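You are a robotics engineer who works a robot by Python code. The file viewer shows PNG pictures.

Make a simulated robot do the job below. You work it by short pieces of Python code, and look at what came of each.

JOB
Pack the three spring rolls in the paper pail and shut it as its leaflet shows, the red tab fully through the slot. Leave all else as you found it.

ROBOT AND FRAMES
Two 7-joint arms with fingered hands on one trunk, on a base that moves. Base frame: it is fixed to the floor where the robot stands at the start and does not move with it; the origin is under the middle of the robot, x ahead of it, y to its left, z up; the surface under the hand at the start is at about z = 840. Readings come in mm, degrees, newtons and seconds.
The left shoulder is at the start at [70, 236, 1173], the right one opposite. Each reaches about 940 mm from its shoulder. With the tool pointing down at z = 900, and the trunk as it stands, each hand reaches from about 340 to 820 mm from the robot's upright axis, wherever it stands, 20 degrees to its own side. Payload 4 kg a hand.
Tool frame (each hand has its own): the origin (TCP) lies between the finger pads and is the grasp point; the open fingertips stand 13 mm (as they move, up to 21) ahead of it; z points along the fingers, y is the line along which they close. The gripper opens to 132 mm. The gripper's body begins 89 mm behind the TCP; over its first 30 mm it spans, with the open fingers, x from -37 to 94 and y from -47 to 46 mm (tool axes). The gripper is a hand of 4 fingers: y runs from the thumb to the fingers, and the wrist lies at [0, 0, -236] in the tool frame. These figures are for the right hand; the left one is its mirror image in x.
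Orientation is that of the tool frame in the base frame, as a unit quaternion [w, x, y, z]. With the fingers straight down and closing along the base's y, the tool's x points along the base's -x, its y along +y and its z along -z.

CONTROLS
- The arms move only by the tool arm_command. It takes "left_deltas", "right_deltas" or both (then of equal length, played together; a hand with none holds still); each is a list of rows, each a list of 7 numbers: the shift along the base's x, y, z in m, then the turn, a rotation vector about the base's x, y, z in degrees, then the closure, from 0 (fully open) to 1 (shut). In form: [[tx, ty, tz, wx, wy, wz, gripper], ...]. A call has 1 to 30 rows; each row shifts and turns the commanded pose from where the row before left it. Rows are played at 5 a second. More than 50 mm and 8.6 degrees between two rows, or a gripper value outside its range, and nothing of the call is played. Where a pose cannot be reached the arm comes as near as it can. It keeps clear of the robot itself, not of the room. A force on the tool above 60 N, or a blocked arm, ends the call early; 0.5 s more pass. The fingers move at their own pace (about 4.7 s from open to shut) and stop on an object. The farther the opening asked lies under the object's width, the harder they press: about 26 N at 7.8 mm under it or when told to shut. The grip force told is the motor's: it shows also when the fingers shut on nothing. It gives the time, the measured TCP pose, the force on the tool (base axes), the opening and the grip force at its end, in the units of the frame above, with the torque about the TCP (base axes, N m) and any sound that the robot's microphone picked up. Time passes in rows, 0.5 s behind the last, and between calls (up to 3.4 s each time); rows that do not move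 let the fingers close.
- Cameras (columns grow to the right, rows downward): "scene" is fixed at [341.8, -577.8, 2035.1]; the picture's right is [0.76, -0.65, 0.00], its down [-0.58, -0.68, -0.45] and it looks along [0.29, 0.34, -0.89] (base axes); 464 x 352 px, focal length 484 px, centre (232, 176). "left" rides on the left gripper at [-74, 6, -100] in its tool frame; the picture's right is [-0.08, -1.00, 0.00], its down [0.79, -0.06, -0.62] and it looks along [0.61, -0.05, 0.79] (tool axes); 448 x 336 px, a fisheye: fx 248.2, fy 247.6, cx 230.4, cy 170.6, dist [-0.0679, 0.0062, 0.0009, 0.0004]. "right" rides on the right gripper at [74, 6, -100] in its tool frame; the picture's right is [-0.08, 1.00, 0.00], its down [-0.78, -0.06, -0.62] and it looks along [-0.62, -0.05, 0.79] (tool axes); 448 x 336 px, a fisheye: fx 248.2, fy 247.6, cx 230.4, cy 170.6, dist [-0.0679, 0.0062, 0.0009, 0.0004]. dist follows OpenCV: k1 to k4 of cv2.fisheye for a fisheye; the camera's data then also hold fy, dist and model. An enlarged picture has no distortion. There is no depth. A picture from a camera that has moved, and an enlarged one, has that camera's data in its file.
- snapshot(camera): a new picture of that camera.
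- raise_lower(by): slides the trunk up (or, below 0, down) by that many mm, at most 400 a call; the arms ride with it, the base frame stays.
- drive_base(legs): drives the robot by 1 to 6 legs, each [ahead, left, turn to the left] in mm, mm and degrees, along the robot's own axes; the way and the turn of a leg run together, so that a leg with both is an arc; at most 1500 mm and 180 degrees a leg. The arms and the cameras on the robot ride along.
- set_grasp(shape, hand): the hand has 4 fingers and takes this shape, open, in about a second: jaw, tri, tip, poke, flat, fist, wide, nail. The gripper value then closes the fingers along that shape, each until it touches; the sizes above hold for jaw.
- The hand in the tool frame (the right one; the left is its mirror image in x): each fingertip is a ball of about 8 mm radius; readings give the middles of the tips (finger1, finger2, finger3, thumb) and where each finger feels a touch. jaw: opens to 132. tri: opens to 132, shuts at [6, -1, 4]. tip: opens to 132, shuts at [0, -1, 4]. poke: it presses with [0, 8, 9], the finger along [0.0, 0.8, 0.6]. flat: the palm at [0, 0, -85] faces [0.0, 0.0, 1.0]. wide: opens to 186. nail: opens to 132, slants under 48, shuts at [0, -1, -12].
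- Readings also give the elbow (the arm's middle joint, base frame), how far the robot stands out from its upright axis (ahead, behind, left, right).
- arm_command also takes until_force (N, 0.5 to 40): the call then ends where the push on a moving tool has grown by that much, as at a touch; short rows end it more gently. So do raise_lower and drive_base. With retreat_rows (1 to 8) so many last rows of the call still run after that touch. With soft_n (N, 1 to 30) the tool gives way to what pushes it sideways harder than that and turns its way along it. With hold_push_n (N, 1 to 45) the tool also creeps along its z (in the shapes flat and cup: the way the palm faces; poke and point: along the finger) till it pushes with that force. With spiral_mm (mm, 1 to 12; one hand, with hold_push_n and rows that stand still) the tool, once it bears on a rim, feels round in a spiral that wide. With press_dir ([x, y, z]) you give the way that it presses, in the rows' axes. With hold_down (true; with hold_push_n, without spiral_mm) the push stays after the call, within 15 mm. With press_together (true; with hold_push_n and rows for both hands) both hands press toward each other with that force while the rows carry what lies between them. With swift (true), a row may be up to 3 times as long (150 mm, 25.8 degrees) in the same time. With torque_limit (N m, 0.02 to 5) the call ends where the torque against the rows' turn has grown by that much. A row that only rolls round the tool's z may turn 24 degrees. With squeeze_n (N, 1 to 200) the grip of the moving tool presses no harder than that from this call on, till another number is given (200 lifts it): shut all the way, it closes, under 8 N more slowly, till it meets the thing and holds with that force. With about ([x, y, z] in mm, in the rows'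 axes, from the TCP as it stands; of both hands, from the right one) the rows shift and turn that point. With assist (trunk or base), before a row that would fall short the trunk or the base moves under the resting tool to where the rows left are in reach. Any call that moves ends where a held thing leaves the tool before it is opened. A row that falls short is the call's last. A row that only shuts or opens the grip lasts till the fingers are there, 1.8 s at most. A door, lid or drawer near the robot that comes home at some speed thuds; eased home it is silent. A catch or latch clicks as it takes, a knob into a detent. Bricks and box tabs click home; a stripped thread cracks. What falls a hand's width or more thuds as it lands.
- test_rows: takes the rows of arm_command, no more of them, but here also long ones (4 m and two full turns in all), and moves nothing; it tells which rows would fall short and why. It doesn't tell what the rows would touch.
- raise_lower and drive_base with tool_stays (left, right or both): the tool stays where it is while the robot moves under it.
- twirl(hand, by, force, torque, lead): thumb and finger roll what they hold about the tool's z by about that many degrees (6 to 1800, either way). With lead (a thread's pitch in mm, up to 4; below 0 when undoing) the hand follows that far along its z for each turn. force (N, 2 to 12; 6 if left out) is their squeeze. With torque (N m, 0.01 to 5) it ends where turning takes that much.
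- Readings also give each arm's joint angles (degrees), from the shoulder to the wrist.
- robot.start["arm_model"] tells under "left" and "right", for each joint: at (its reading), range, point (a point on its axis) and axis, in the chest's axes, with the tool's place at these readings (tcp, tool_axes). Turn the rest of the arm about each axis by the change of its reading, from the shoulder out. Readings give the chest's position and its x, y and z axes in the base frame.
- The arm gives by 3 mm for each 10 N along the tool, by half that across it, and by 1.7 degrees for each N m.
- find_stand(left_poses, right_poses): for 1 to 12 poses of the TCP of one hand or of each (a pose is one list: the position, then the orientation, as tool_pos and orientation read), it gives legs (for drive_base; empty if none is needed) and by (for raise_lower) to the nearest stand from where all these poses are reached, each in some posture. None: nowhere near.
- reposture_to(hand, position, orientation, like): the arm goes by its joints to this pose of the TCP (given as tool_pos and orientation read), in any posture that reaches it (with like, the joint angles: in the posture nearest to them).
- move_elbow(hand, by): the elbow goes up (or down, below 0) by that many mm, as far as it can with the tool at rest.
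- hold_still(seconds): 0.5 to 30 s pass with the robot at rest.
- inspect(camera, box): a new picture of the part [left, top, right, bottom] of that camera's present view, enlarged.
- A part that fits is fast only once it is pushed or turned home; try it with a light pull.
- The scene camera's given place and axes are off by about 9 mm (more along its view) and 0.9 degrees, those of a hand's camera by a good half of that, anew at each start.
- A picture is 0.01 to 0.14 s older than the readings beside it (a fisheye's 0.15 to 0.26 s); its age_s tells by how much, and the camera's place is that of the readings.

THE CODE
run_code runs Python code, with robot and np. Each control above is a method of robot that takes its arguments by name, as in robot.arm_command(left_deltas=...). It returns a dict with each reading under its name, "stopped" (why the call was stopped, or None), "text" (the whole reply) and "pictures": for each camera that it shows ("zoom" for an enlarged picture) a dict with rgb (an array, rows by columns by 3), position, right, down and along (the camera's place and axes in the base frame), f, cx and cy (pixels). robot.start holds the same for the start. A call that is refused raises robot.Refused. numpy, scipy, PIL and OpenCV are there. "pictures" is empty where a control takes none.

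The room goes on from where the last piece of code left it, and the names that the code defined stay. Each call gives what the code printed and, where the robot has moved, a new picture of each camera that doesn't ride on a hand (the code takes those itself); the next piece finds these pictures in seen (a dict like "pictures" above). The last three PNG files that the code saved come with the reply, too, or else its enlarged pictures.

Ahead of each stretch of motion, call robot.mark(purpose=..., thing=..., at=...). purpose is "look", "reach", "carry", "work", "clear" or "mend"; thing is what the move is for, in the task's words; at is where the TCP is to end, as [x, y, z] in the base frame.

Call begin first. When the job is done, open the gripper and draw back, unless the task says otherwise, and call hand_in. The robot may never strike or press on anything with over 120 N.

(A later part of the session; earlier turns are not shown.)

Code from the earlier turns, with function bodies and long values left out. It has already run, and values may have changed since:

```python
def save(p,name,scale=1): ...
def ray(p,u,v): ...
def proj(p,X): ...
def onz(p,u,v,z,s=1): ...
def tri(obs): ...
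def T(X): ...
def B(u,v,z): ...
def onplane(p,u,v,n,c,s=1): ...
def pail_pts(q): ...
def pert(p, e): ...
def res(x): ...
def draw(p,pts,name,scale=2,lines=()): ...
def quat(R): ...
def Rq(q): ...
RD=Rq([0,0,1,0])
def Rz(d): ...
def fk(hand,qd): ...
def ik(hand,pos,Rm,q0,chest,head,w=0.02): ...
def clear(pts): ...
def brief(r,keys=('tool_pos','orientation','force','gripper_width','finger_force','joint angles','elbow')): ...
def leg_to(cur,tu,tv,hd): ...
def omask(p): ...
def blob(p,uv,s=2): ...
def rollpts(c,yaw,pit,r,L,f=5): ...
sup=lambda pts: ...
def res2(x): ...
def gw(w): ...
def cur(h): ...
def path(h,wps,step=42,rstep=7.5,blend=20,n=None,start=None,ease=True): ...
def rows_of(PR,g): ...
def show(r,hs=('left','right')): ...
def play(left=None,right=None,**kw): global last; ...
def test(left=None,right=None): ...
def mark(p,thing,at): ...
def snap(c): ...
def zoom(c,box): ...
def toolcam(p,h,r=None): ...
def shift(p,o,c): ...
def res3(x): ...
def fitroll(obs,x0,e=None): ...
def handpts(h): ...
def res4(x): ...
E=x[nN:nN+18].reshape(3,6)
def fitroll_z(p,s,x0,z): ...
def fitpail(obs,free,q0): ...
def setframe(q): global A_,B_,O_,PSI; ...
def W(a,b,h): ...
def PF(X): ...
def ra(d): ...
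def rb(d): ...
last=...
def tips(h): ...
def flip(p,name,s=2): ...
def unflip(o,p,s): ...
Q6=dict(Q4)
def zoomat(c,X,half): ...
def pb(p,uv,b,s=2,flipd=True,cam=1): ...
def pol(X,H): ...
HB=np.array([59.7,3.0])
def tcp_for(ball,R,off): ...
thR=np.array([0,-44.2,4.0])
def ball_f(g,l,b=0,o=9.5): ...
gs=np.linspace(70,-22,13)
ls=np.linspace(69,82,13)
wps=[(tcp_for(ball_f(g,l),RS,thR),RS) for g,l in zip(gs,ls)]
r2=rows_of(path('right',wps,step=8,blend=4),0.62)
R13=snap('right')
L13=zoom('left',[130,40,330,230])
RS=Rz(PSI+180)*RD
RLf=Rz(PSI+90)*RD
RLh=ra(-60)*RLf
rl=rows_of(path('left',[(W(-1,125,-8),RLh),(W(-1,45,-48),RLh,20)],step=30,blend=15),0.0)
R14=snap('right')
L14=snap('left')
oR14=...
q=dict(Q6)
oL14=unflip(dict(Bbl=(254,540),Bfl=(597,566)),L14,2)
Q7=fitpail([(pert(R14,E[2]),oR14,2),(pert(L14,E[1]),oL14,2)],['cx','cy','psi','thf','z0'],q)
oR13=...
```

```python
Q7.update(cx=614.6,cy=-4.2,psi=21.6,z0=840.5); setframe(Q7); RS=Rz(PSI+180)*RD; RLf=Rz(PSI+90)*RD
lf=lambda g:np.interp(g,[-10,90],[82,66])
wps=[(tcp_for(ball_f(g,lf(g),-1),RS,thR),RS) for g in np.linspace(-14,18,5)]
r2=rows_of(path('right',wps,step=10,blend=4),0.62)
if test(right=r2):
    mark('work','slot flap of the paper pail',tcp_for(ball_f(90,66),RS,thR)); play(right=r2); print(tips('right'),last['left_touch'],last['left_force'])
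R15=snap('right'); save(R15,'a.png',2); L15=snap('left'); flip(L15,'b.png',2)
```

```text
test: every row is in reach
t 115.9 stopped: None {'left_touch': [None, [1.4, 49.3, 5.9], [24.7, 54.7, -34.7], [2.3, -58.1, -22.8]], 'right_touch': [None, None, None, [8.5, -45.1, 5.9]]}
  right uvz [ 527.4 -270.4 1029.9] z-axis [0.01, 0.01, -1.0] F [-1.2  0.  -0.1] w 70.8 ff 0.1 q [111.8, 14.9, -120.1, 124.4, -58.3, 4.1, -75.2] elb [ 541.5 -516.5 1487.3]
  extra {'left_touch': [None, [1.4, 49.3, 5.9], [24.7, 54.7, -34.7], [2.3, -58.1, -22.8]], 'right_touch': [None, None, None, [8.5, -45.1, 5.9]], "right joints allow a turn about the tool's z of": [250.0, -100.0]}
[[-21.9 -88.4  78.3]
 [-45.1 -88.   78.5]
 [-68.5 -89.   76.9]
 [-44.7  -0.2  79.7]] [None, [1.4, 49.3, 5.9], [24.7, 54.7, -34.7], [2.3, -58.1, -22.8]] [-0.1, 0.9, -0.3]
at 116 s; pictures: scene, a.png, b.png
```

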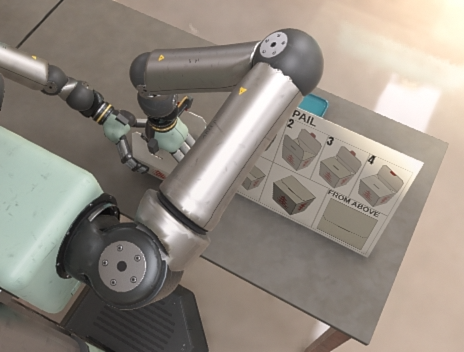

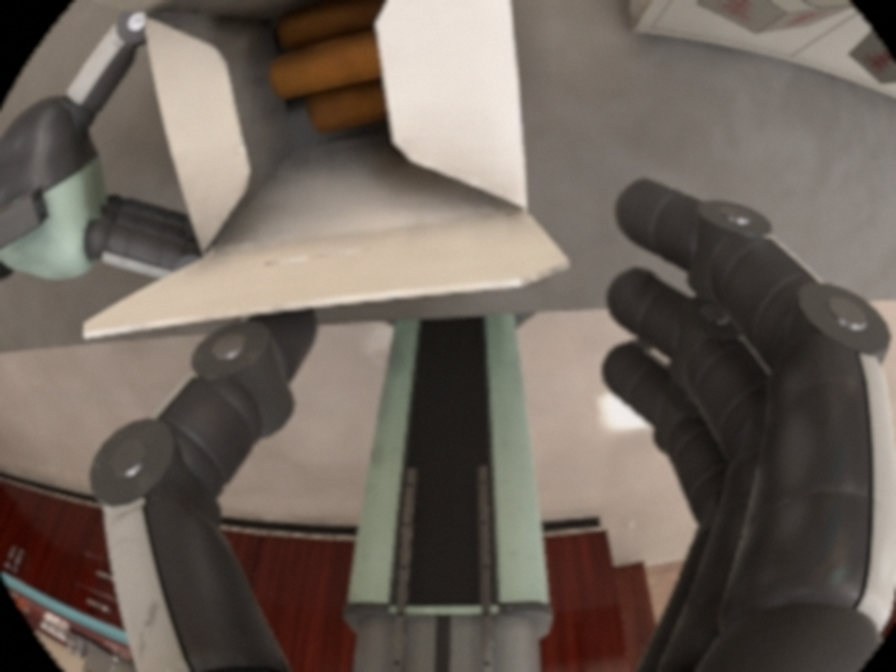

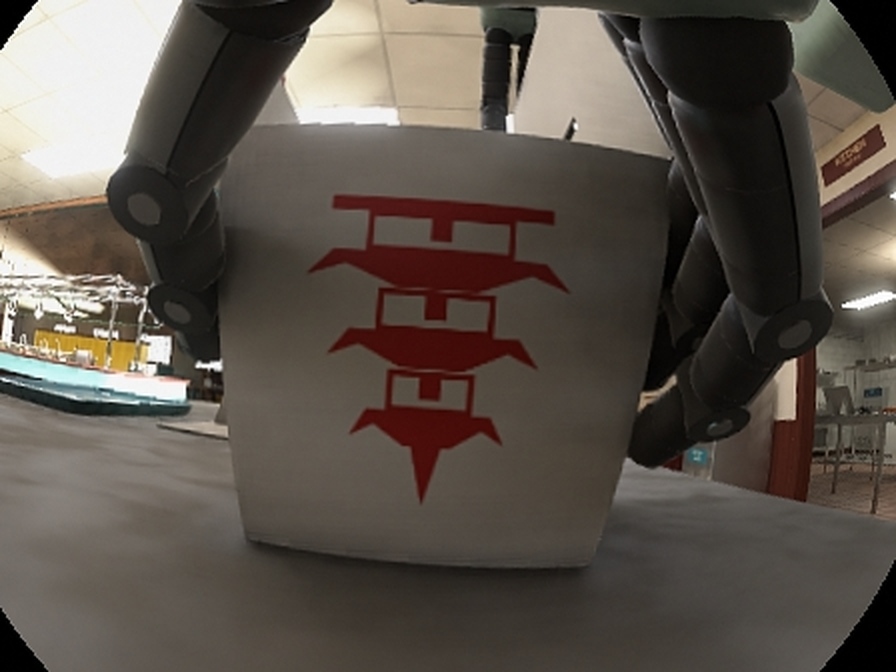

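```python
oR15=dict(Tbl=(145,17),Tfl=(203,252),Tfr=(526,209),flol=(84,324),fhil=(84,334),fhir=(521,284),flor=(569,264))
q=dict(Q7); q['thf']=-16
Q8=fitpail([(pert(R15,E[2]),oR15,2)],['cx','cy','psi','thf'],q); setframe(Q8)
wps=[(tcp_for(ball_f(g,lf(g),-2),RS,thR),RS) for g in np.linspace(26,78,8)]
r2=rows_of(path('right',wps,step=10,blend=4),0.62)
if test(right=r2):
    play(right=r2); print(tips('right'))
    if not last['stopped']:
        play(right=rows_of(path('right',[(tcp_for(ball_f(90,66,-2),RS,thR),RS)],step=2.5,ease=False),0.62),until_force=4); print(tips('right'))
R16=snap('right'); save(R16,'a.png',2); L16=snap('left'); flip(L16,'b.png',2)
```

```text
{'cx': 619.1, 'cy': -3.2, 'psi': 22.9, 'thf': -13.5} uv [ 576.6 -225.4    0. ] rms 1.19 max 3.5
test: every row is in reach
t 118.4 stopped: None {'left_touch': [None, [0.9, 49.2, 5.0], [24.9, 54.9, -34.9], [2.0, -57.1, -23.1]], 'right_touch': [None, None, None, [5.7, -50.6, 13.5]]}
  right uvz [ 584.5 -271.9  973.7] z-axis [-0.0, -0.0, -1.0] F [-0.1  1.1  0. ] w 70.5 ff 0.1 q [105.8, 12.1, -126.0, 110.2, -54.7, 4.0, -86.5] elb [ 551.6 -496.7 1451.9]
  extra {'left_touch': [None, [0.9, 49.2, 5.0], [24.9, 54.9, -34.9], [2.0, -57.1, -23.1]], 'right_touch': [None, None, None, [5.7, -50.6, 13.5]], "right joints allow a turn about the tool's z of": [260.0, -90.0]}
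[[ 29.1 -90.2  22.4]
 [  5.9 -89.5  22.8]
 [-17.5 -90.3  21.5]
 [  7.3  -1.8  22.9]]
t 120.0 stopped: None {'left_touch': [None, [1.2, 48.3, 5.2], [24.8, 55.0, -35.1], [2.2, -57.3, -22.8]], 'right_touch': [None, None, None, [-4.0, -51.1, 14.0]]}
  right uvz [ 584.7 -270.8  961. ] z-axis [0.0, 0.0, -1.0] F [ 0.3 -0.6  2.5] w 70.8 ff 0.0 q [104.2, 11.8, -126.7, 109.5, -53.8, 2.2, -86.5] elb [ 552.9 -500.7 1439. ]
  extra {'left_touch': [None, [1.2, 48.3, 5.2], [24.8, 55.0, -35.1], [2.2, -57.3, -22.8]], 'right_touch': [None, None, None, [-4.0, -51.1, 14.0]], "right joints allow a turn about the tool's z of": [270.0, -90.0]}
[[ 29.  -89.3   9.6]
 [  5.8 -88.4   9.8]
 [-17.6 -88.9   8.3]
 [  8.   -0.6  10.5]]
at 120 s; pictures: scene, a.png, b.png
```

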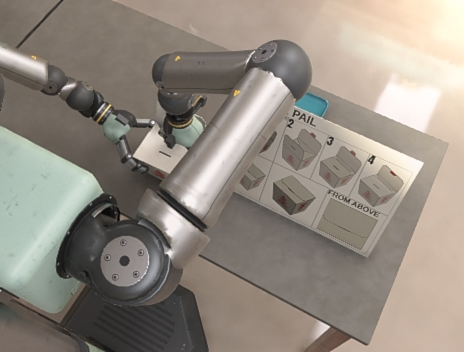

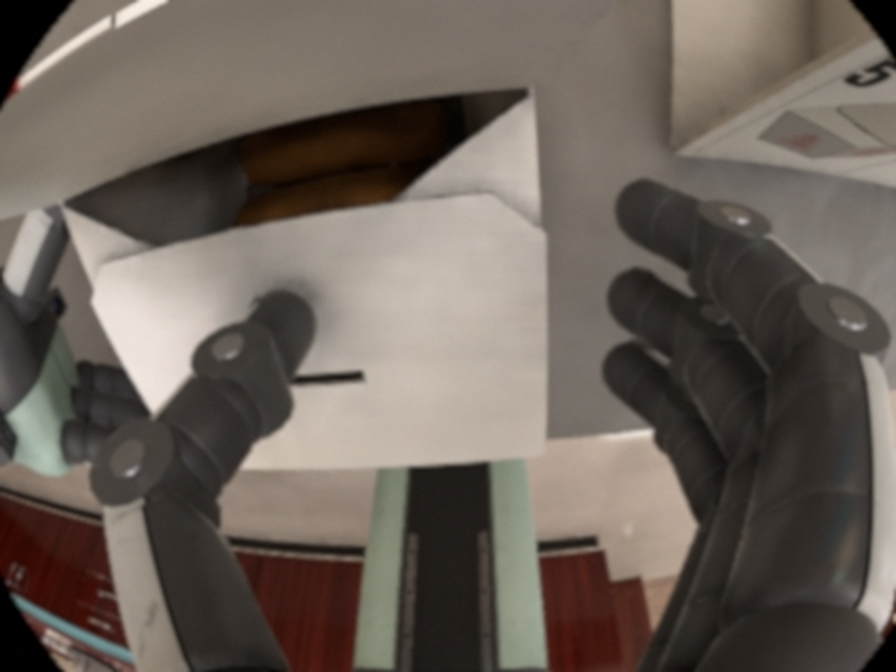

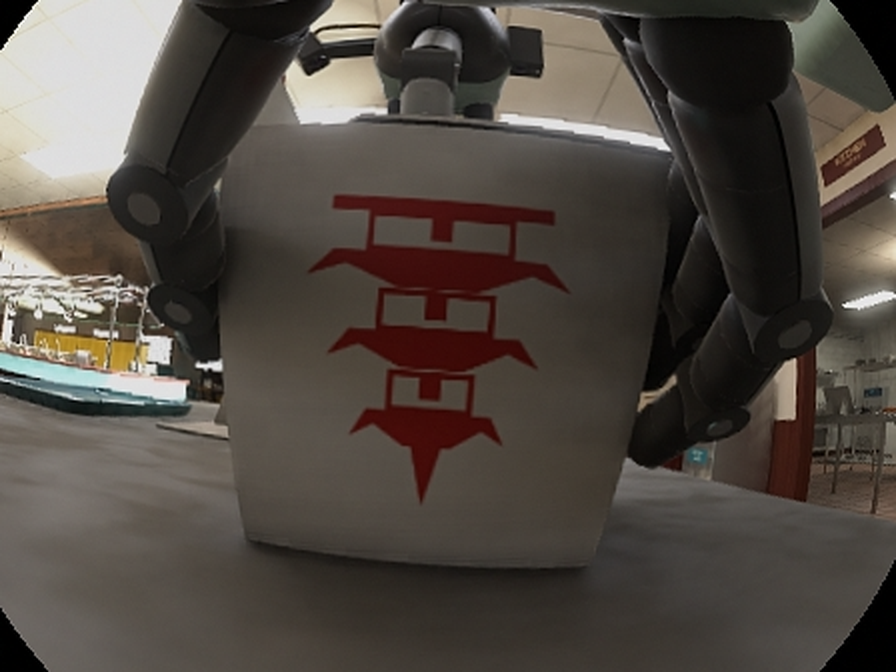

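```python
oR16=dict(Tbl=(62,203),Tbr=(530,88),Tfr=(545,455),flol=(92,298),fhil=(107,261),fhir=(494,194),flor=(545,233),slotr=(363,377))
q=dict(Q8); q['thf']=-89
Q9=fitpail([(pert(R16,E[2]),oR16,2)],['cx','cy','psi','thf'],q)
oL16=unflip(dict(Bbl=(246,538),Bfl=(592,565)),L16,2)
_=fitpail([(pert(L16,E[1]),oL16,2)],['cx','cy','psi'],q)
setframe(Q9); RS=Rz(PSI+180)*RD; RLf=Rz(PSI+90)*RD
def FB(l,b,n=0,th=17.5):
    s,c=np.sin(np.radians(th)),np.cos(np.radians(th)); return W(HB[0]+l*s-n*c,b,HB[1]+l*c+n*s)
RLp=rb(17.5)*ra(-30)*RLf
p0,R0_=cur('left'); back=p0-R0_.apply([0,0,1])*55
PL=path('left',[(back,R0_,16),(W(35,135,35),rb(8)*ra(-45)*RLf),(FB(85,105),RLp),(FB(62,72),RLp,14)],step=22,blend=12)
bs=np.array([PF(p) for p in PL[0][1:]]); print(bs)
g=np.where((bs[:,1]>95)|(bs[:,2]>0),gw(40),0.0)
rl=rows_of(PL,g); test(left=rl)
```

```text
{'cx': 615.9, 'cy': -2.1, 'psi': 22.9, 'thf': -89.2} uv [ 574.  -223.2    0. ] rms 1.67 max 3.9
{'cx': 613.1, 'cy': -0.1, 'psi': 23.5} uv [ 572.1 -220.3    0. ] rms 0.08 max 0.1
[[ -2.7  53.  -46.9]
 [ -2.3  63.7 -40.7]
 [ -1.8  77.  -33.1]
 [ -0.5  90.1 -24.8]
 [  5.3 101.8 -12.6]
 [ 14.6 112.6   2.5]
 [ 24.3 123.1  17.9]
 [ 34.7 130.5  33.1]
 [ 47.5 127.3  47.1]
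 [ 61.3 119.3  60.7]
 [ 74.8 110.9  73.7]
 [ 82.8 101.6  79.6]
 [ 82.3  90.9  74.6]
 [ 80.3  81.4  68.4]
 [ 79.   75.1  64.2]
 [ 78.3  72.   62.1]]
test: every row is in reach
at 120 s; pictures: scene
```

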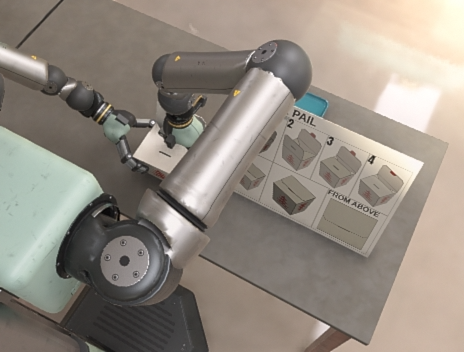

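```python
mark('reach','tab flap of the paper pail',FB(46,52))
play(left=[[0,0,0,0,0,0,0.0]]+rl,squeeze_n=8); print(tips('left'),tips('right'),last['right_force'])
R17=snap('right'); save(R17,'a.png',2); L17=snap('left'); flip(L17,'b.png',3)
```

```text
t 124.8 stopped: None {'right_touch': [None, None, None, [-4.9, -49.9, 13.1]]}
  left uvz [ 649.6 -148.6 1010.7] z-axis [-0.24, -0.51, -0.83] F [ 0.1 -0.1 -0.4] w 41.0 ff 0.0 q [97.0, 34.4, -118.9, 93.7, -43.1, 31.9, -18.2] elb [ 515.6  191.7 1396.5]
  extra {'right_touch': [None, None, None, [-4.9, -49.9, 13.1]], "left joints allow a turn about the tool's z of": [170.0, -200.0]}
[[ 46.7  89.   58.2]
 [ 49.8  69.8  68.5]
 [ 53.3  49.6  79.2]
 [105.4  70.5  52.9]] [[ 31.5 -92.3   9.2]
 [  8.3 -91.3   9.4]
 [-15.1 -91.8   7.9]
 [ 10.6  -3.8  10.5]] [0.7, 0.5, 0.9]
at 125 s; pictures: scene, a.png, b.png
```

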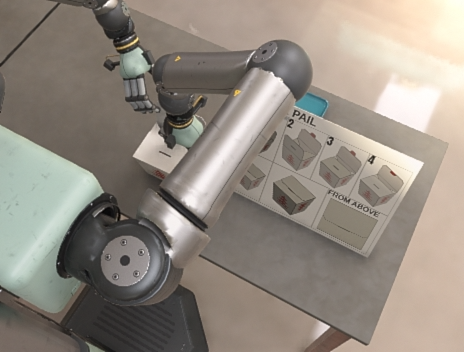

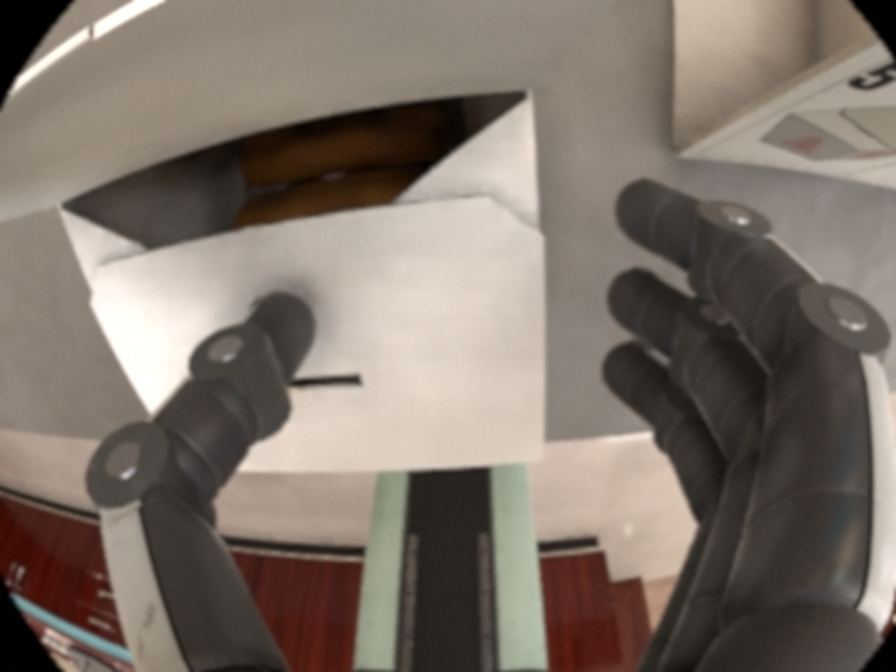

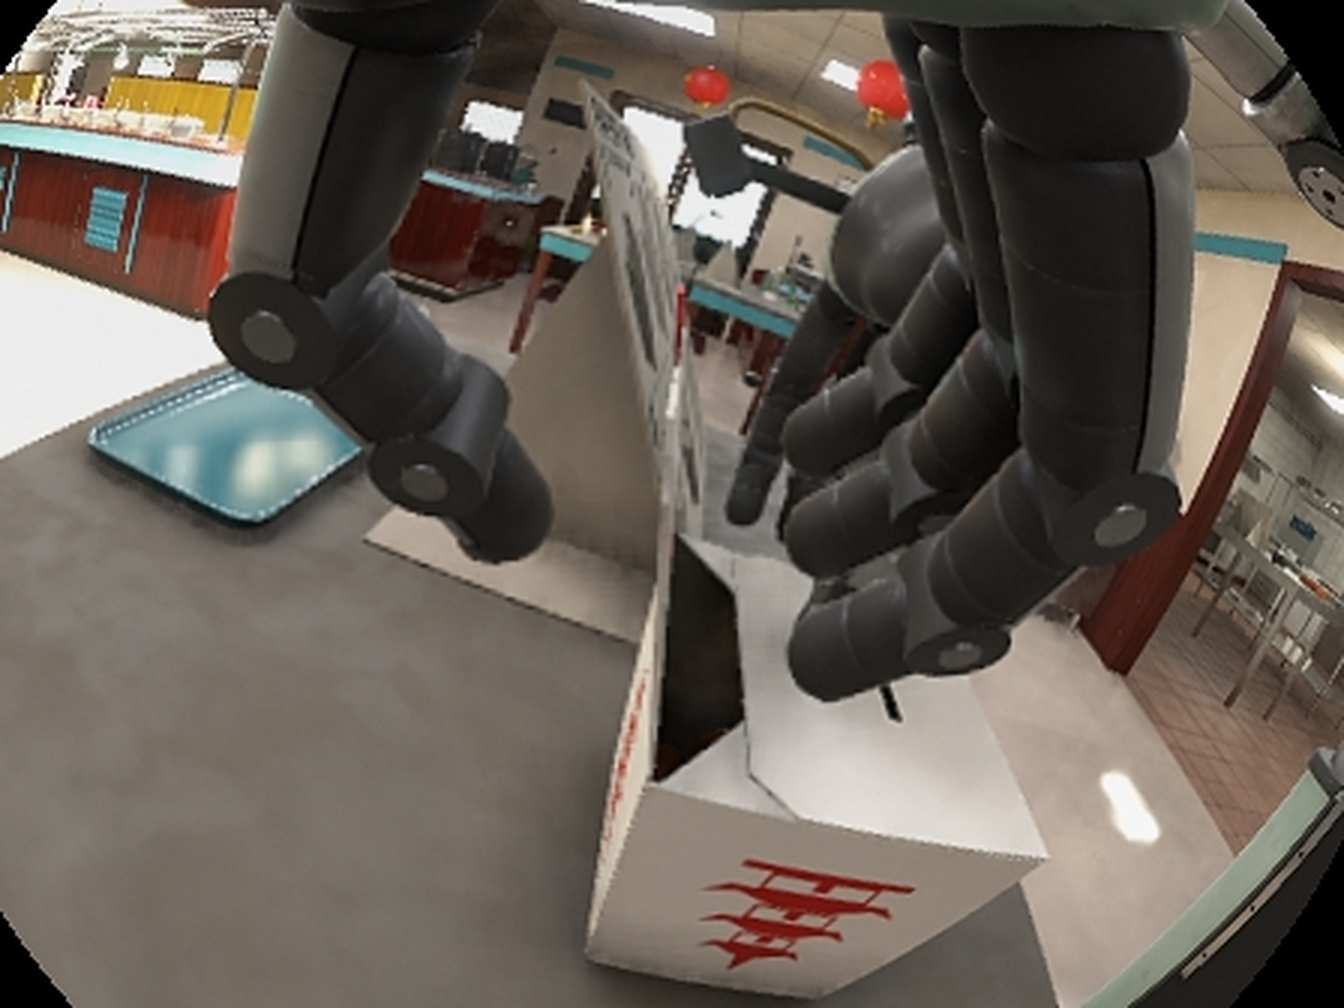

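```python
rl=rows_of(path('left',[(FB(46,52,0.7),RLp)],step=8),gw(14))
play(left=rl+[[0,0,0,0,0,0,1.0]],squeeze_n=10); print(tips('left'))
L18=snap('left'); flip(L18,'a.png',3)
Lz18=zoomat('left',FB(72,0,4),40); flip(Lz18,'b.png',2)
Lp18=zoom('left',[90,0,260,130]); flip(Lp18,'c.png',2)
```

```text
t 127.8 stopped: None {'left_touch': [[-23.3, 0.2, 5.3], [0.3, -0.4, 4.8], [22.6, 0.7, 5.2], [-0.2, -0.8, 2.8]], 'right_touch': [None, None, None, [-4.8, -50.2, 14.2]]}
  left uvz [ 644.1 -168.5  993.6] z-axis [-0.25, -0.51, -0.83] F [-1.3 -0.5  0.2] w 0.0 ff 9.9 q [94.4, 31.8, -118.2, 92.6, -42.2, 29.8, -16.5] elb [ 526.   175.6 1382.8]
  extra {'left_touch': [[-23.3, 0.2, 5.3], [0.3, -0.4, 4.8], [22.6, 0.7, 5.2], [-0.2, -0.8, 2.8]], 'right_touch': [None, None, None, [-4.8, -50.2, 14.2]], "left joints allow a turn about the tool's z of": [170.0, -200.0]}
[[61.  69.9 34.4]
 [65.2 49.4 43.9]
 [67.7 30.1 55.8]
 [79.4 50.9 42.3]]
at 128 s; pictures: scene, a.png, b.png, c.png
```

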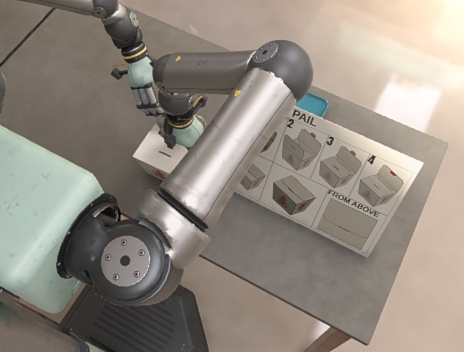

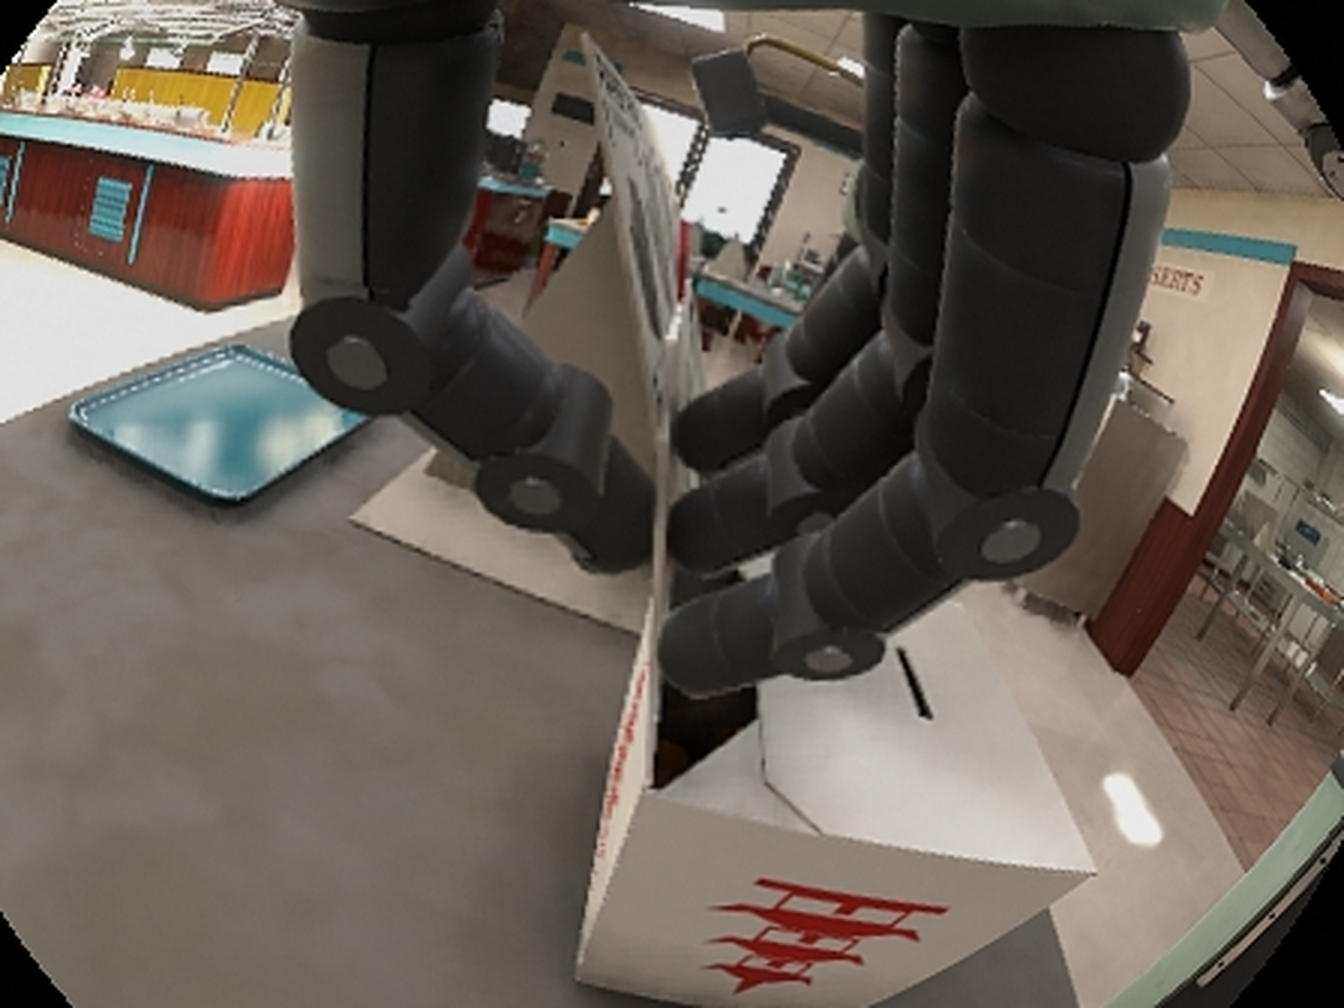

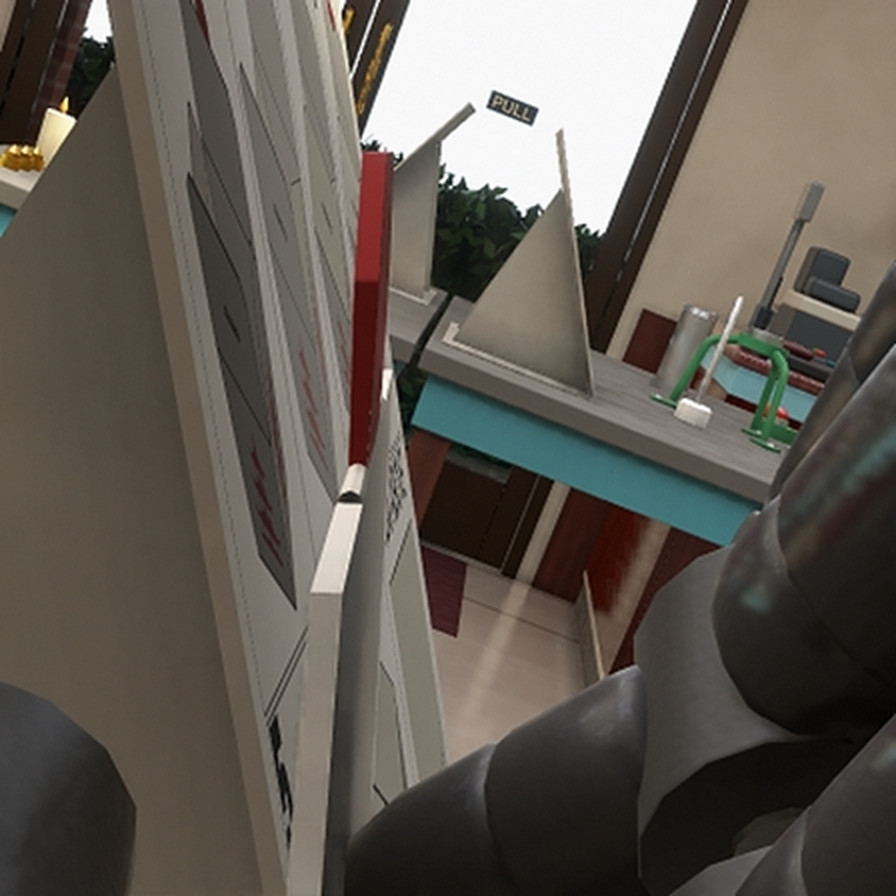

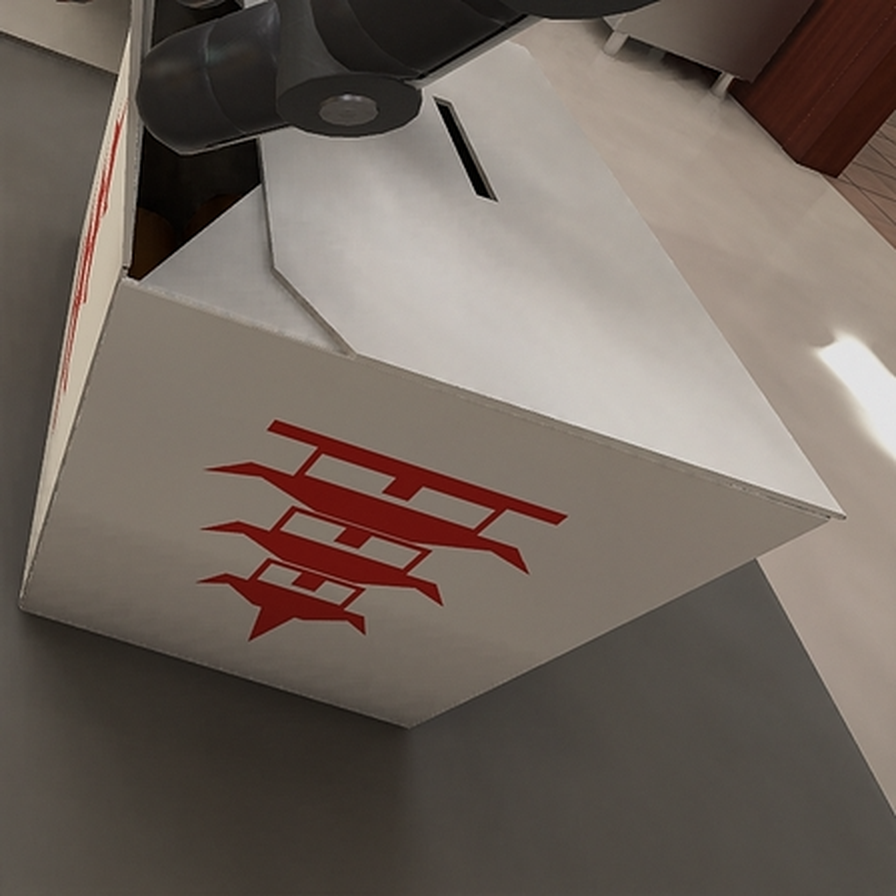

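```python
oL18=unflip(dict(Bbl=(19,607),Bfl=(409,727),Tbl=(122,280),Tfl=(843,517),flol=(354,354),fhil=(275,266),slotl=(488,199),slotr=(442,98),Tfr=(525,47)),Lp18,2)
Q10=fitpail([(pert(Lp18,E[1]),oL18,2)],['cx','cy','psi','z0','thf'],Q9)
db=PF([Q10['cx'],Q10['cy'],Q10['z0']+Q10['H']]); print('left-view frame offset',db)
for n,uv,b in [('tab0l',(355,464),16),('tab1l',(367,280),16),('tab2l',(374,155),11),('bhil',(326,594),58)]: print(n,pb(Lz18,uv,b+db[1]))
wps=[(tcp_for(W(8,-4,70),RS,thR),RS,16),(tcp_for(W(40,-4,116),RS,thR),RS),(tcp_for(W(100,-4,120),RS,thR),RS),(tcp_for(W(106,-4,90),RS,thR),RS,14)]
PR=path('right',wps,step=24,blend=8); print(np.array([PF(p+RS.apply(thR)) for p in PR[0]]))
rr=rows_of(PR,0.62)
if test(right=rr):
    mark('reach','red tab',wps[-1][0]); play(right=rr); print(tips('right'))
    L19=snap('left'); flip(L19,'a.png',2)
    Lz19=zoomat('left',FB(80,0,0),45); flip(Lz19,'b.png',2); R19=snap('right'); save(R19,'c.png',2)
```

```text
{'cx': 614.4, 'cy': -0.9, 'psi': 23.0, 'z0': 840.9, 'thf': -89.4} uv [ 573.1 -221.5    0. ] rms 1.62 max 3.9
left-view frame offset [-0.9  1.7  0.4]
tab0l [82.3 17.7 74.1]
tab1l [85.3 17.7 84. ]
tab2l [87.5 12.7 90.3]
bhil [81.9 59.7 73.7]
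[[ 10.6  -3.6  10.4]
 [ 10.3  -3.6  16.7]
 [  9.8  -3.7  29.3]
 [  9.1  -3.8  45. ]
 [  8.5  -3.9  60.8]
 [ 13.9  -4.   78.1]
 [ 27.1  -4.   97.5]
 [ 42.2  -4.  114. ]
 [ 64.7  -4.  117.6]
 [ 88.1  -4.  119.1]
 [101.1  -4.  113. ]
 [103.7  -4.  101.6]
 [105.2  -4.   93.9]
 [106.   -4.   90. ]]
test: every row is in reach
t 130.7 stopped: None {'left_touch': [[-22.8, -0.1, 3.8], [0.1, 0.1, 5.4], [23.0, 0.4, 5.4], [-0.5, -2.4, 3.3]]}
  right uvz [ 680.2 -268.9 1041. ] z-axis [-0.0, -0.01, -1.0] F [-0.5 -0.2  0. ] w 71.0 ff 0.0 q [111.6, 10.0, -125.0, 94.3, -57.9, 18.8, -99.0] elb [ 542.5 -492.2 1485.5]
  extra {'left_touch': [[-22.8, -0.1, 3.8], [0.1, 0.1, 5.4], [23.0, 0.4, 5.4], [-0.5, -2.4, 3.3]], "right joints allow a turn about the tool's z of": [280.0, -80.0]}
[[128.  -92.3  89.9]
 [104.8 -92.   90.2]
 [ 81.4 -93.1  88.9]
 [104.7  -4.3  90.1]]
at 131 s; pictures: scene, a.png, b.png, c.png
```

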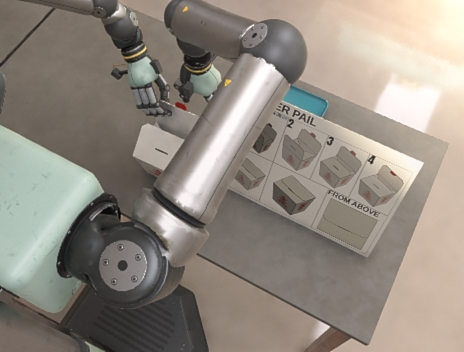

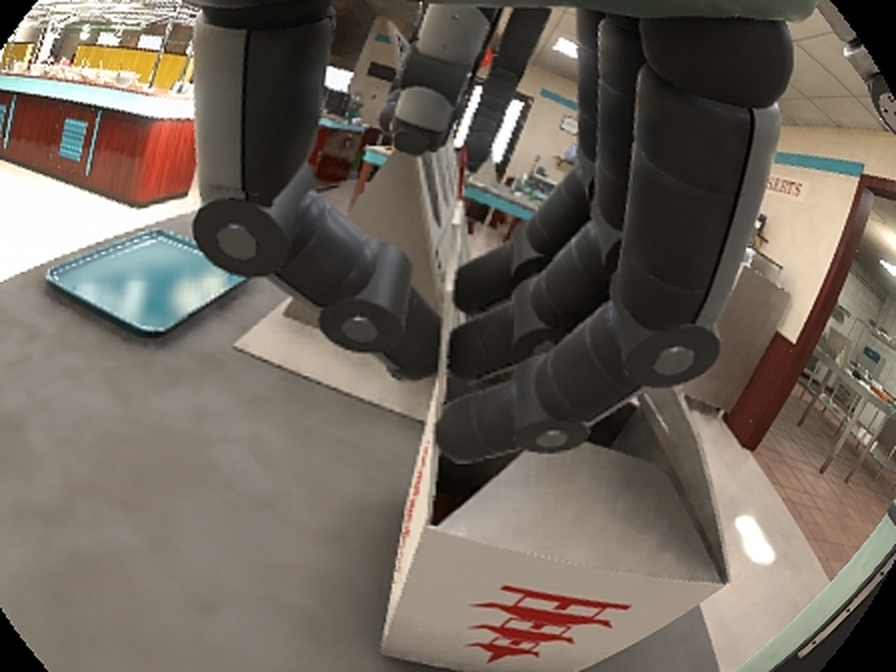

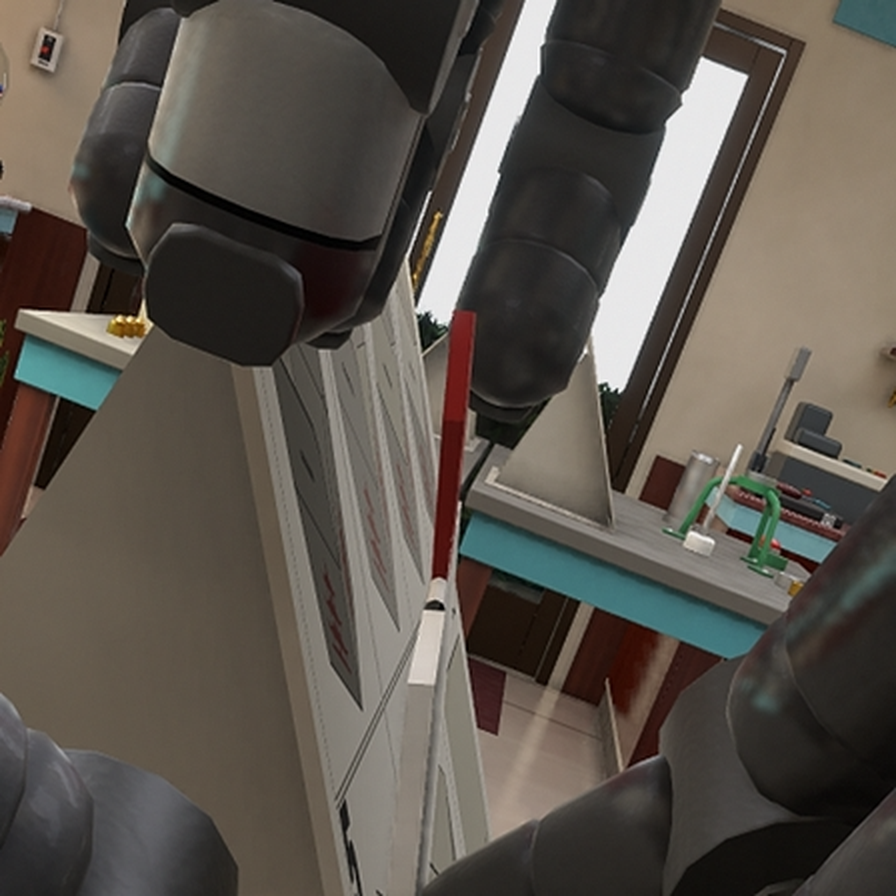

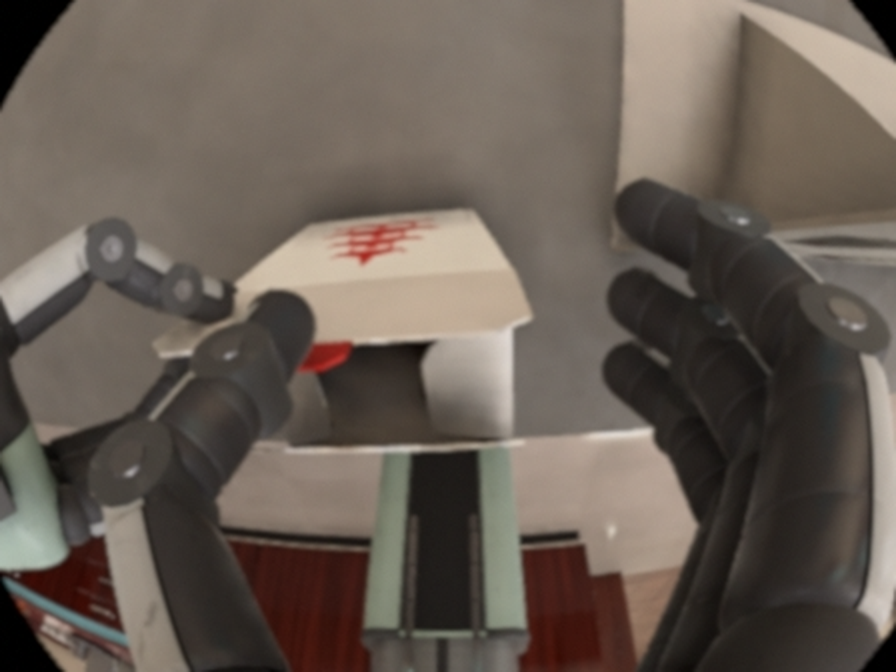

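```python
for n,uv,b in [('tab0l',(439,578),17.5),('tab1l',(454,421),17.5),('tab2l',(463,313),12.5),('nail a',(165,336),2.5),('nail b',(262,366),2.5),('nail mid',(208,352),2.5),('nail side',(146,295),3),('nail side',(301,322),3),('side',(130,232),-2),('side',(383,290),-2)]: print(n,pb(Lz19,uv,b))
oR19=dict(Bbl=(312,223),Bbr=(472,208),Tbr=(512,268),blor=(532,319),bhir=(508,329),blol=(153,345),bhil=(163,356),tab0r=(352,343),tab1r=(350,360),tab2r=(325,371),fhir=(520,443))
q=dict(Q9); q['thf']=-35
_=fitpail([(pert(R19,E[2]),{k:v for k,v in oR19.items() if k!='fhir'},2)],['cx','cy','psi','thb','z0'],q); print(PF([_['cx'],_['cy'],_['z0']+_['H']]))
print('tab0r tri-plane',PF(onplane(pert(R19,E[2]),352,343,A_,O_@A_+82,2)),PF(onplane(pert(R19,E[2]),532,319,A_,O_@A_+79,2)))
print('front flap',pb(L19,(722,580),71),pb(L19,(700,487),71))
```

```text
tab0l [81.  17.5 75.5]
tab1l [83.8 17.5 85.5]
tab2l [85.8 12.5 92. ]
nail a [106.1   2.5  82.8]
nail b [98.6  2.5 83.4]
nail mid [102.7   2.5  82.9]
nail side [108.2   3.   85. ]
nail side [96.8  3.  87.2]
side [111.4  -2.   88.5]
side [92.2 -2.  91.3]
{'cx': 621.0, 'cy': -0.3, 'psi': 22.5, 'thb': 14.4, 'z0': 836.4} uv [ 579.4 -223.3    0. ] rms 1.47 max 4.9
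[ 5.4 -0.3 -4.1]
tab0r tri-plane [ 82.  -15.2  70.6] [ 79.  -70.6  60.3]
front flap [-52.5  71.    1.6] [-8.8 71.  37.3]
at 131 s; pictures: none, as the robot has not moved
```

```python
TH=np.array([83.5,73.2])
def ball_t(ps,b=-2):
    r=np.radians(ps); d=np.array([-np.sin(r),np.cos(r)]); m=np.array([np.cos(r),np.sin(r)])
    s=max(8.5,5.5*abs(np.cos(r))+10*np.sin(r))+0.6; l=np.interp(ps,[-17,20,45,70,90,120,150],[14,15,15,12.5,13,12.5,11])
    x=TH+l*d+s*m; return W(x[0],b,x[1])
def tabview(name,half=45):
    p=zoomat('left',FB(76,0,6),half); flip(p,name,2); return p
wps=[(tcp_for(ball_t(ps),RS,thR),RS) for ps in np.linspace(-17,90,9)]
PR=path('right',wps,step=4,blend=1.5); print(np.array([PF(p+RS.apply(thR)) for p in PR[0]]))
rr=rows_of(PR,0.62)
if test(right=rr):
    mark('work','red tab',tcp_for(ball_t(150),RS,thR)); play(right=rr,until_force=5); print(tips('right'))
    Lz20=tabview('b.png'); flip(snap('left'),'a.png',2)
```

```text
[[104.6  -4.9  90.6]
 [103.5  -4.5  89.6]
 [101.1  -3.7  87.8]
 [ 98.2  -2.7  85.5]
 [ 95.4  -2.   85.1]
 [ 92.6  -2.   87.5]
 [ 89.3  -2.   89.5]
 [ 85.7  -2.   91. ]
 [ 82.   -2.   91.6]
 [ 78.4  -2.   90.6]
 [ 75.2  -2.   88.4]
 [ 72.8  -2.   86.2]
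 [ 71.3  -2.   84.6]
 [ 70.5  -2.   83.8]]
test: every row is in reach
t 133.7 stopped: None {'left_touch': [[-22.9, -0.8, 5.1], [-0.4, 0.3, 4.7], [23.3, 0.6, 4.2], [0.1, -1.7, 2.9]], 'right_touch': [None, None, None, [6.2, -49.6, 13.8]]}
  right uvz [ 646.2 -266.5 1035.7] z-axis [0.0, 0.0, -1.0] F [ 0.7 -0.9  1.5] w 70.4 ff 0.1 q [111.5, 12.1, -123.4, 101.7, -57.7, 14.7, -94.1] elb [ 540.2 -500.5 1485.5]
  extra {'left_touch': [[-22.9, -0.8, 5.1], [-0.4, 0.3, 4.7], [23.3, 0.6, 4.2], [0.1, -1.7, 2.9]], 'right_touch': [None, None, None, [6.2, -49.6, 13.8]], "right joints allow a turn about the tool's z of": [270.0, -90.0]}
[[ 94.  -88.8  84.3]
 [ 70.8 -88.4  84.6]
 [ 47.4 -89.5  83.2]
 [ 71.   -0.7  85.2]]
at 134 s; pictures: scene, b.png, a.png
```

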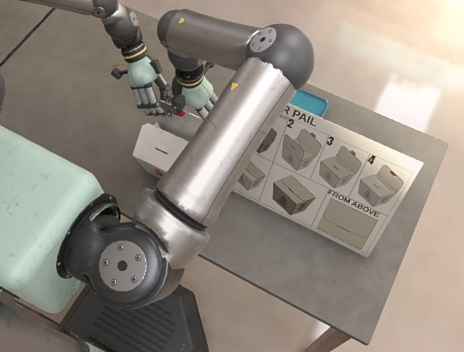

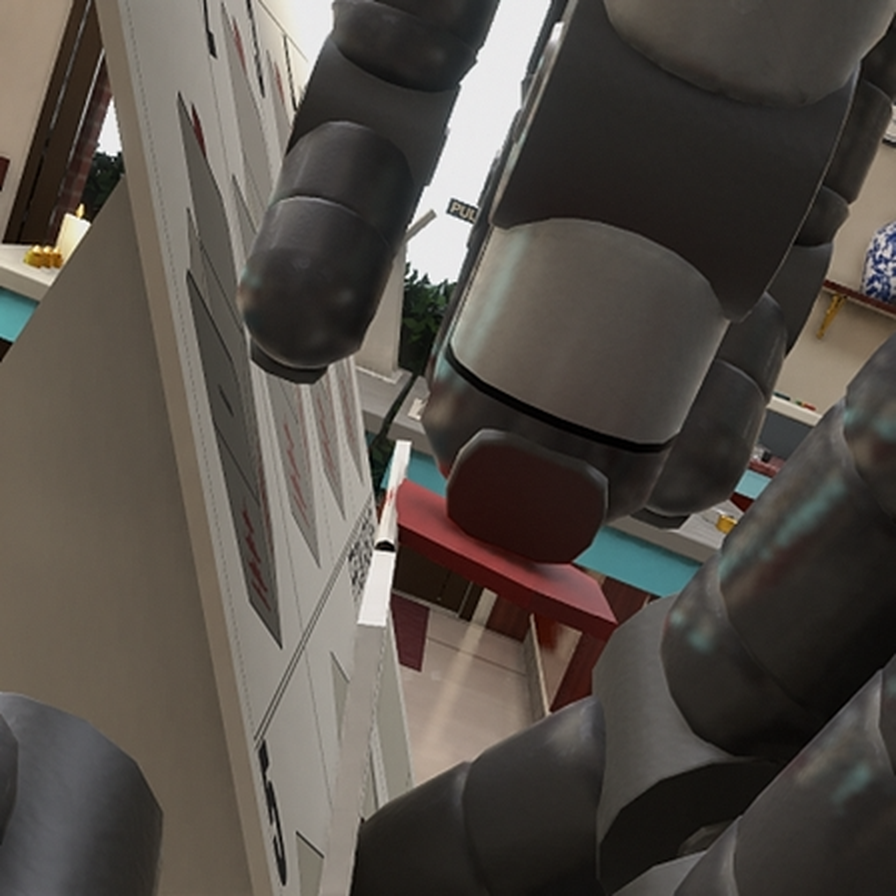

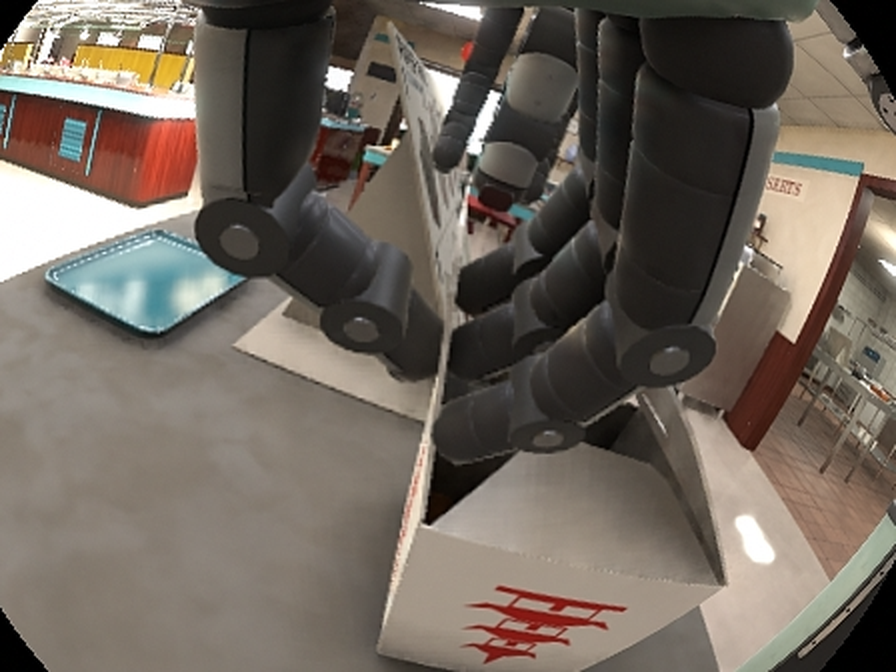

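```python
def tabangle(p,root,tip,f1,f2,b=17.5,bf=71):
    r,t=pb(p,root,b),pb(p,tip,b); A1,A2=pb(p,f1,bf),pb(p,f2,bf)
    ps=np.degrees(np.arctan2(-(t-r)[0],(t-r)[2])); fl=np.degrees(np.arctan2((A2-A1)[0],(A2-A1)[2]))
    print('root',r,'len',round(np.linalg.norm(t-r),1),'psi',round(ps,1),'flap',round(fl,1),'theta',round(ps+fl,1))
tabangle(Lz20,(398,527),(545,597),(333,890),(372,628))
wps=[(tcp_for(W(73,-2,91),RS,thR),RS),(tcp_for(W(78,-2,97),RS,thR),RS)]
play(right=rows_of(path('right',wps,step=5,blend=1.5,ease=False),0.62)); print(tips('right'))
Lz21=tabview('b.png')
```

```text
root [78.5 17.5 75.8] len 11.3 psi 94.1 flap 12.7 theta 106.9
t 134.7 stopped: None {'left_touch': [[-22.6, -0.8, 4.6], [-0.1, 0.1, 4.8], [22.6, 0.7, 5.3], [0.3, -1.8, 2.9]]}
  right uvz [ 652.6 -267.1 1046.1] z-axis [0.0, 0.0, -1.0] F [0.4 0.2 0.3] w 70.8 ff 0.0 q [112.4, 11.9, -123.2, 100.5, -58.3, 16.5, -95.6] elb [ 540.7 -500.4 1489.2]
  extra {'left_touch': [[-22.6, -0.8, 4.6], [-0.1, 0.1, 4.8], [22.6, 0.7, 5.3], [0.3, -1.8, 2.9]], "right joints allow a turn about the tool's z of": [270.0, -90.0]}
[[100.9 -89.4  94.7]
 [ 77.7 -89.3  95. ]
 [ 54.3 -90.6  93.6]
 [ 76.8  -1.6  95.6]]
at 135 s; pictures: scene, b.png
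```

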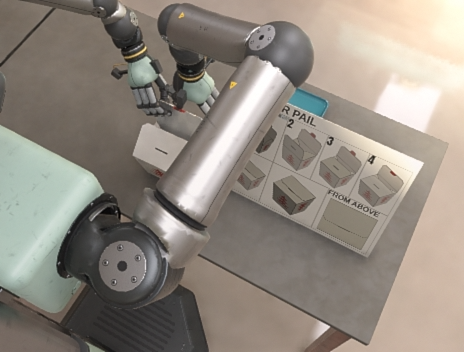

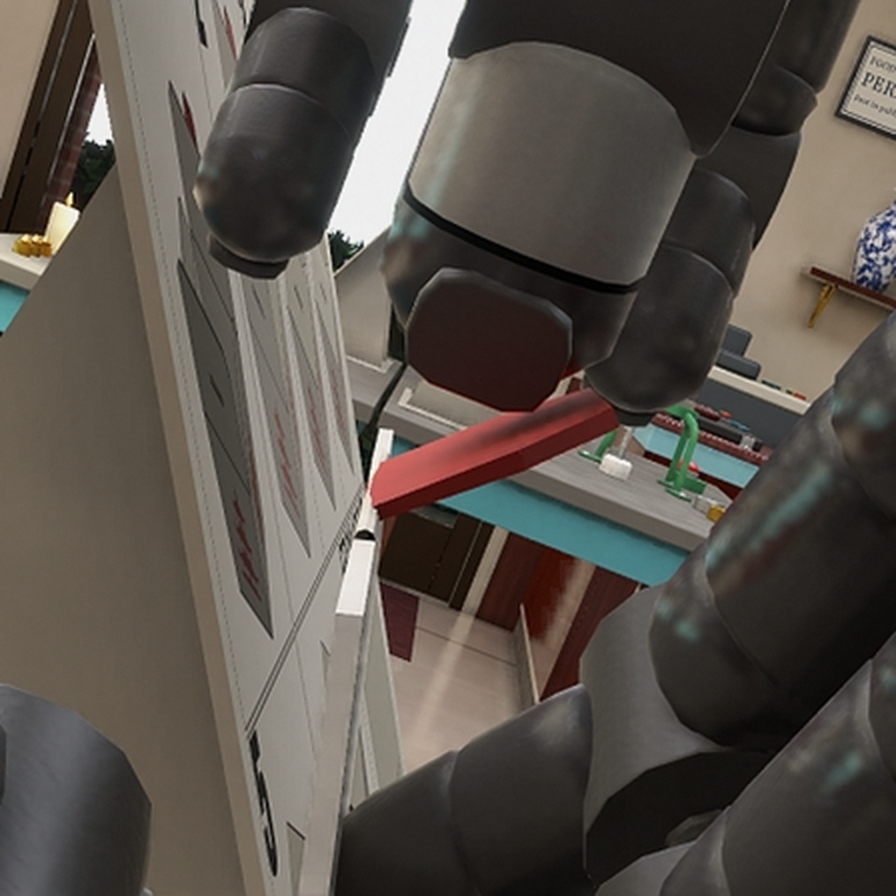

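```python
tabangle(Lz21,(380,511),(524,462),(314,890),(351,616))
TH=np.array([81.8,73.5])
wps=[(tcp_for(ball_t(ps),RS,thR),RS) for ps in np.linspace(60,145,8)]
PR=path('right',wps,step=4,blend=1.5); print(np.array([PF(p+RS.apply(thR)) for p in PR[0]]))
rr=rows_of(PR,0.62)
if test(right=rr):
    play(right=rr,until_force=4); print(tips('right'))
    Lz22=tabview('b.png'); flip(snap('left'),'a.png',2)
```

```text
root [79.7 17.5 76.8] len 10.2 psi 50.9 flap 13.5 theta 64.4
[[77.1 -2.3 95.7]
 [76.8 -2.2 94.2]
 [76.  -2.1 91.3]
 [73.6 -2.  88.7]
 [70.7 -2.  86.2]
 [68.1 -2.  83.5]
 [66.  -2.  80.3]
 [65.1 -2.  76.7]
 [65.4 -2.  73.6]
 [66.1 -2.  71.5]
 [66.5 -2.  70.5]]
test: every row is in reach
t 137.1 stopped: None {'left_touch': [[-23.4, -1.3, 4.9], [-0.7, -0.2, 4.6], [23.8, 1.5, 4.3], [-0.1, -2.6, 2.9]], 'right_touch': [None, None, None, [6.5, -49.9, 13.5]]}
  right uvz [ 641.4 -268.1 1020.7] z-axis [-0.0, 0.0, -1.0] F [0.2 0.7 0.2] w 70.3 ff 0.0 q [109.8, 11.9, -124.0, 101.7, -57.2, 13.1, -94.1] elb [ 545.8 -499.8 1478.2]
  extra {'left_touch': [[-23.4, -1.3, 4.9], [-0.7, -0.2, 4.6], [23.8, 1.5, 4.3], [-0.1, -2.6, 2.9]], 'right_touch': [None, None, None, [6.5, -49.9, 13.5]], "right joints allow a turn about the tool's z of": [270.0, -90.0]}
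[[ 89.3 -90.2  69.2]
 [ 66.1 -89.9  69.6]
 [ 42.7 -91.   68.2]
 [ 65.9  -2.2  70.2]]
at 137 s; pictures: scene, b.png, a.png
```

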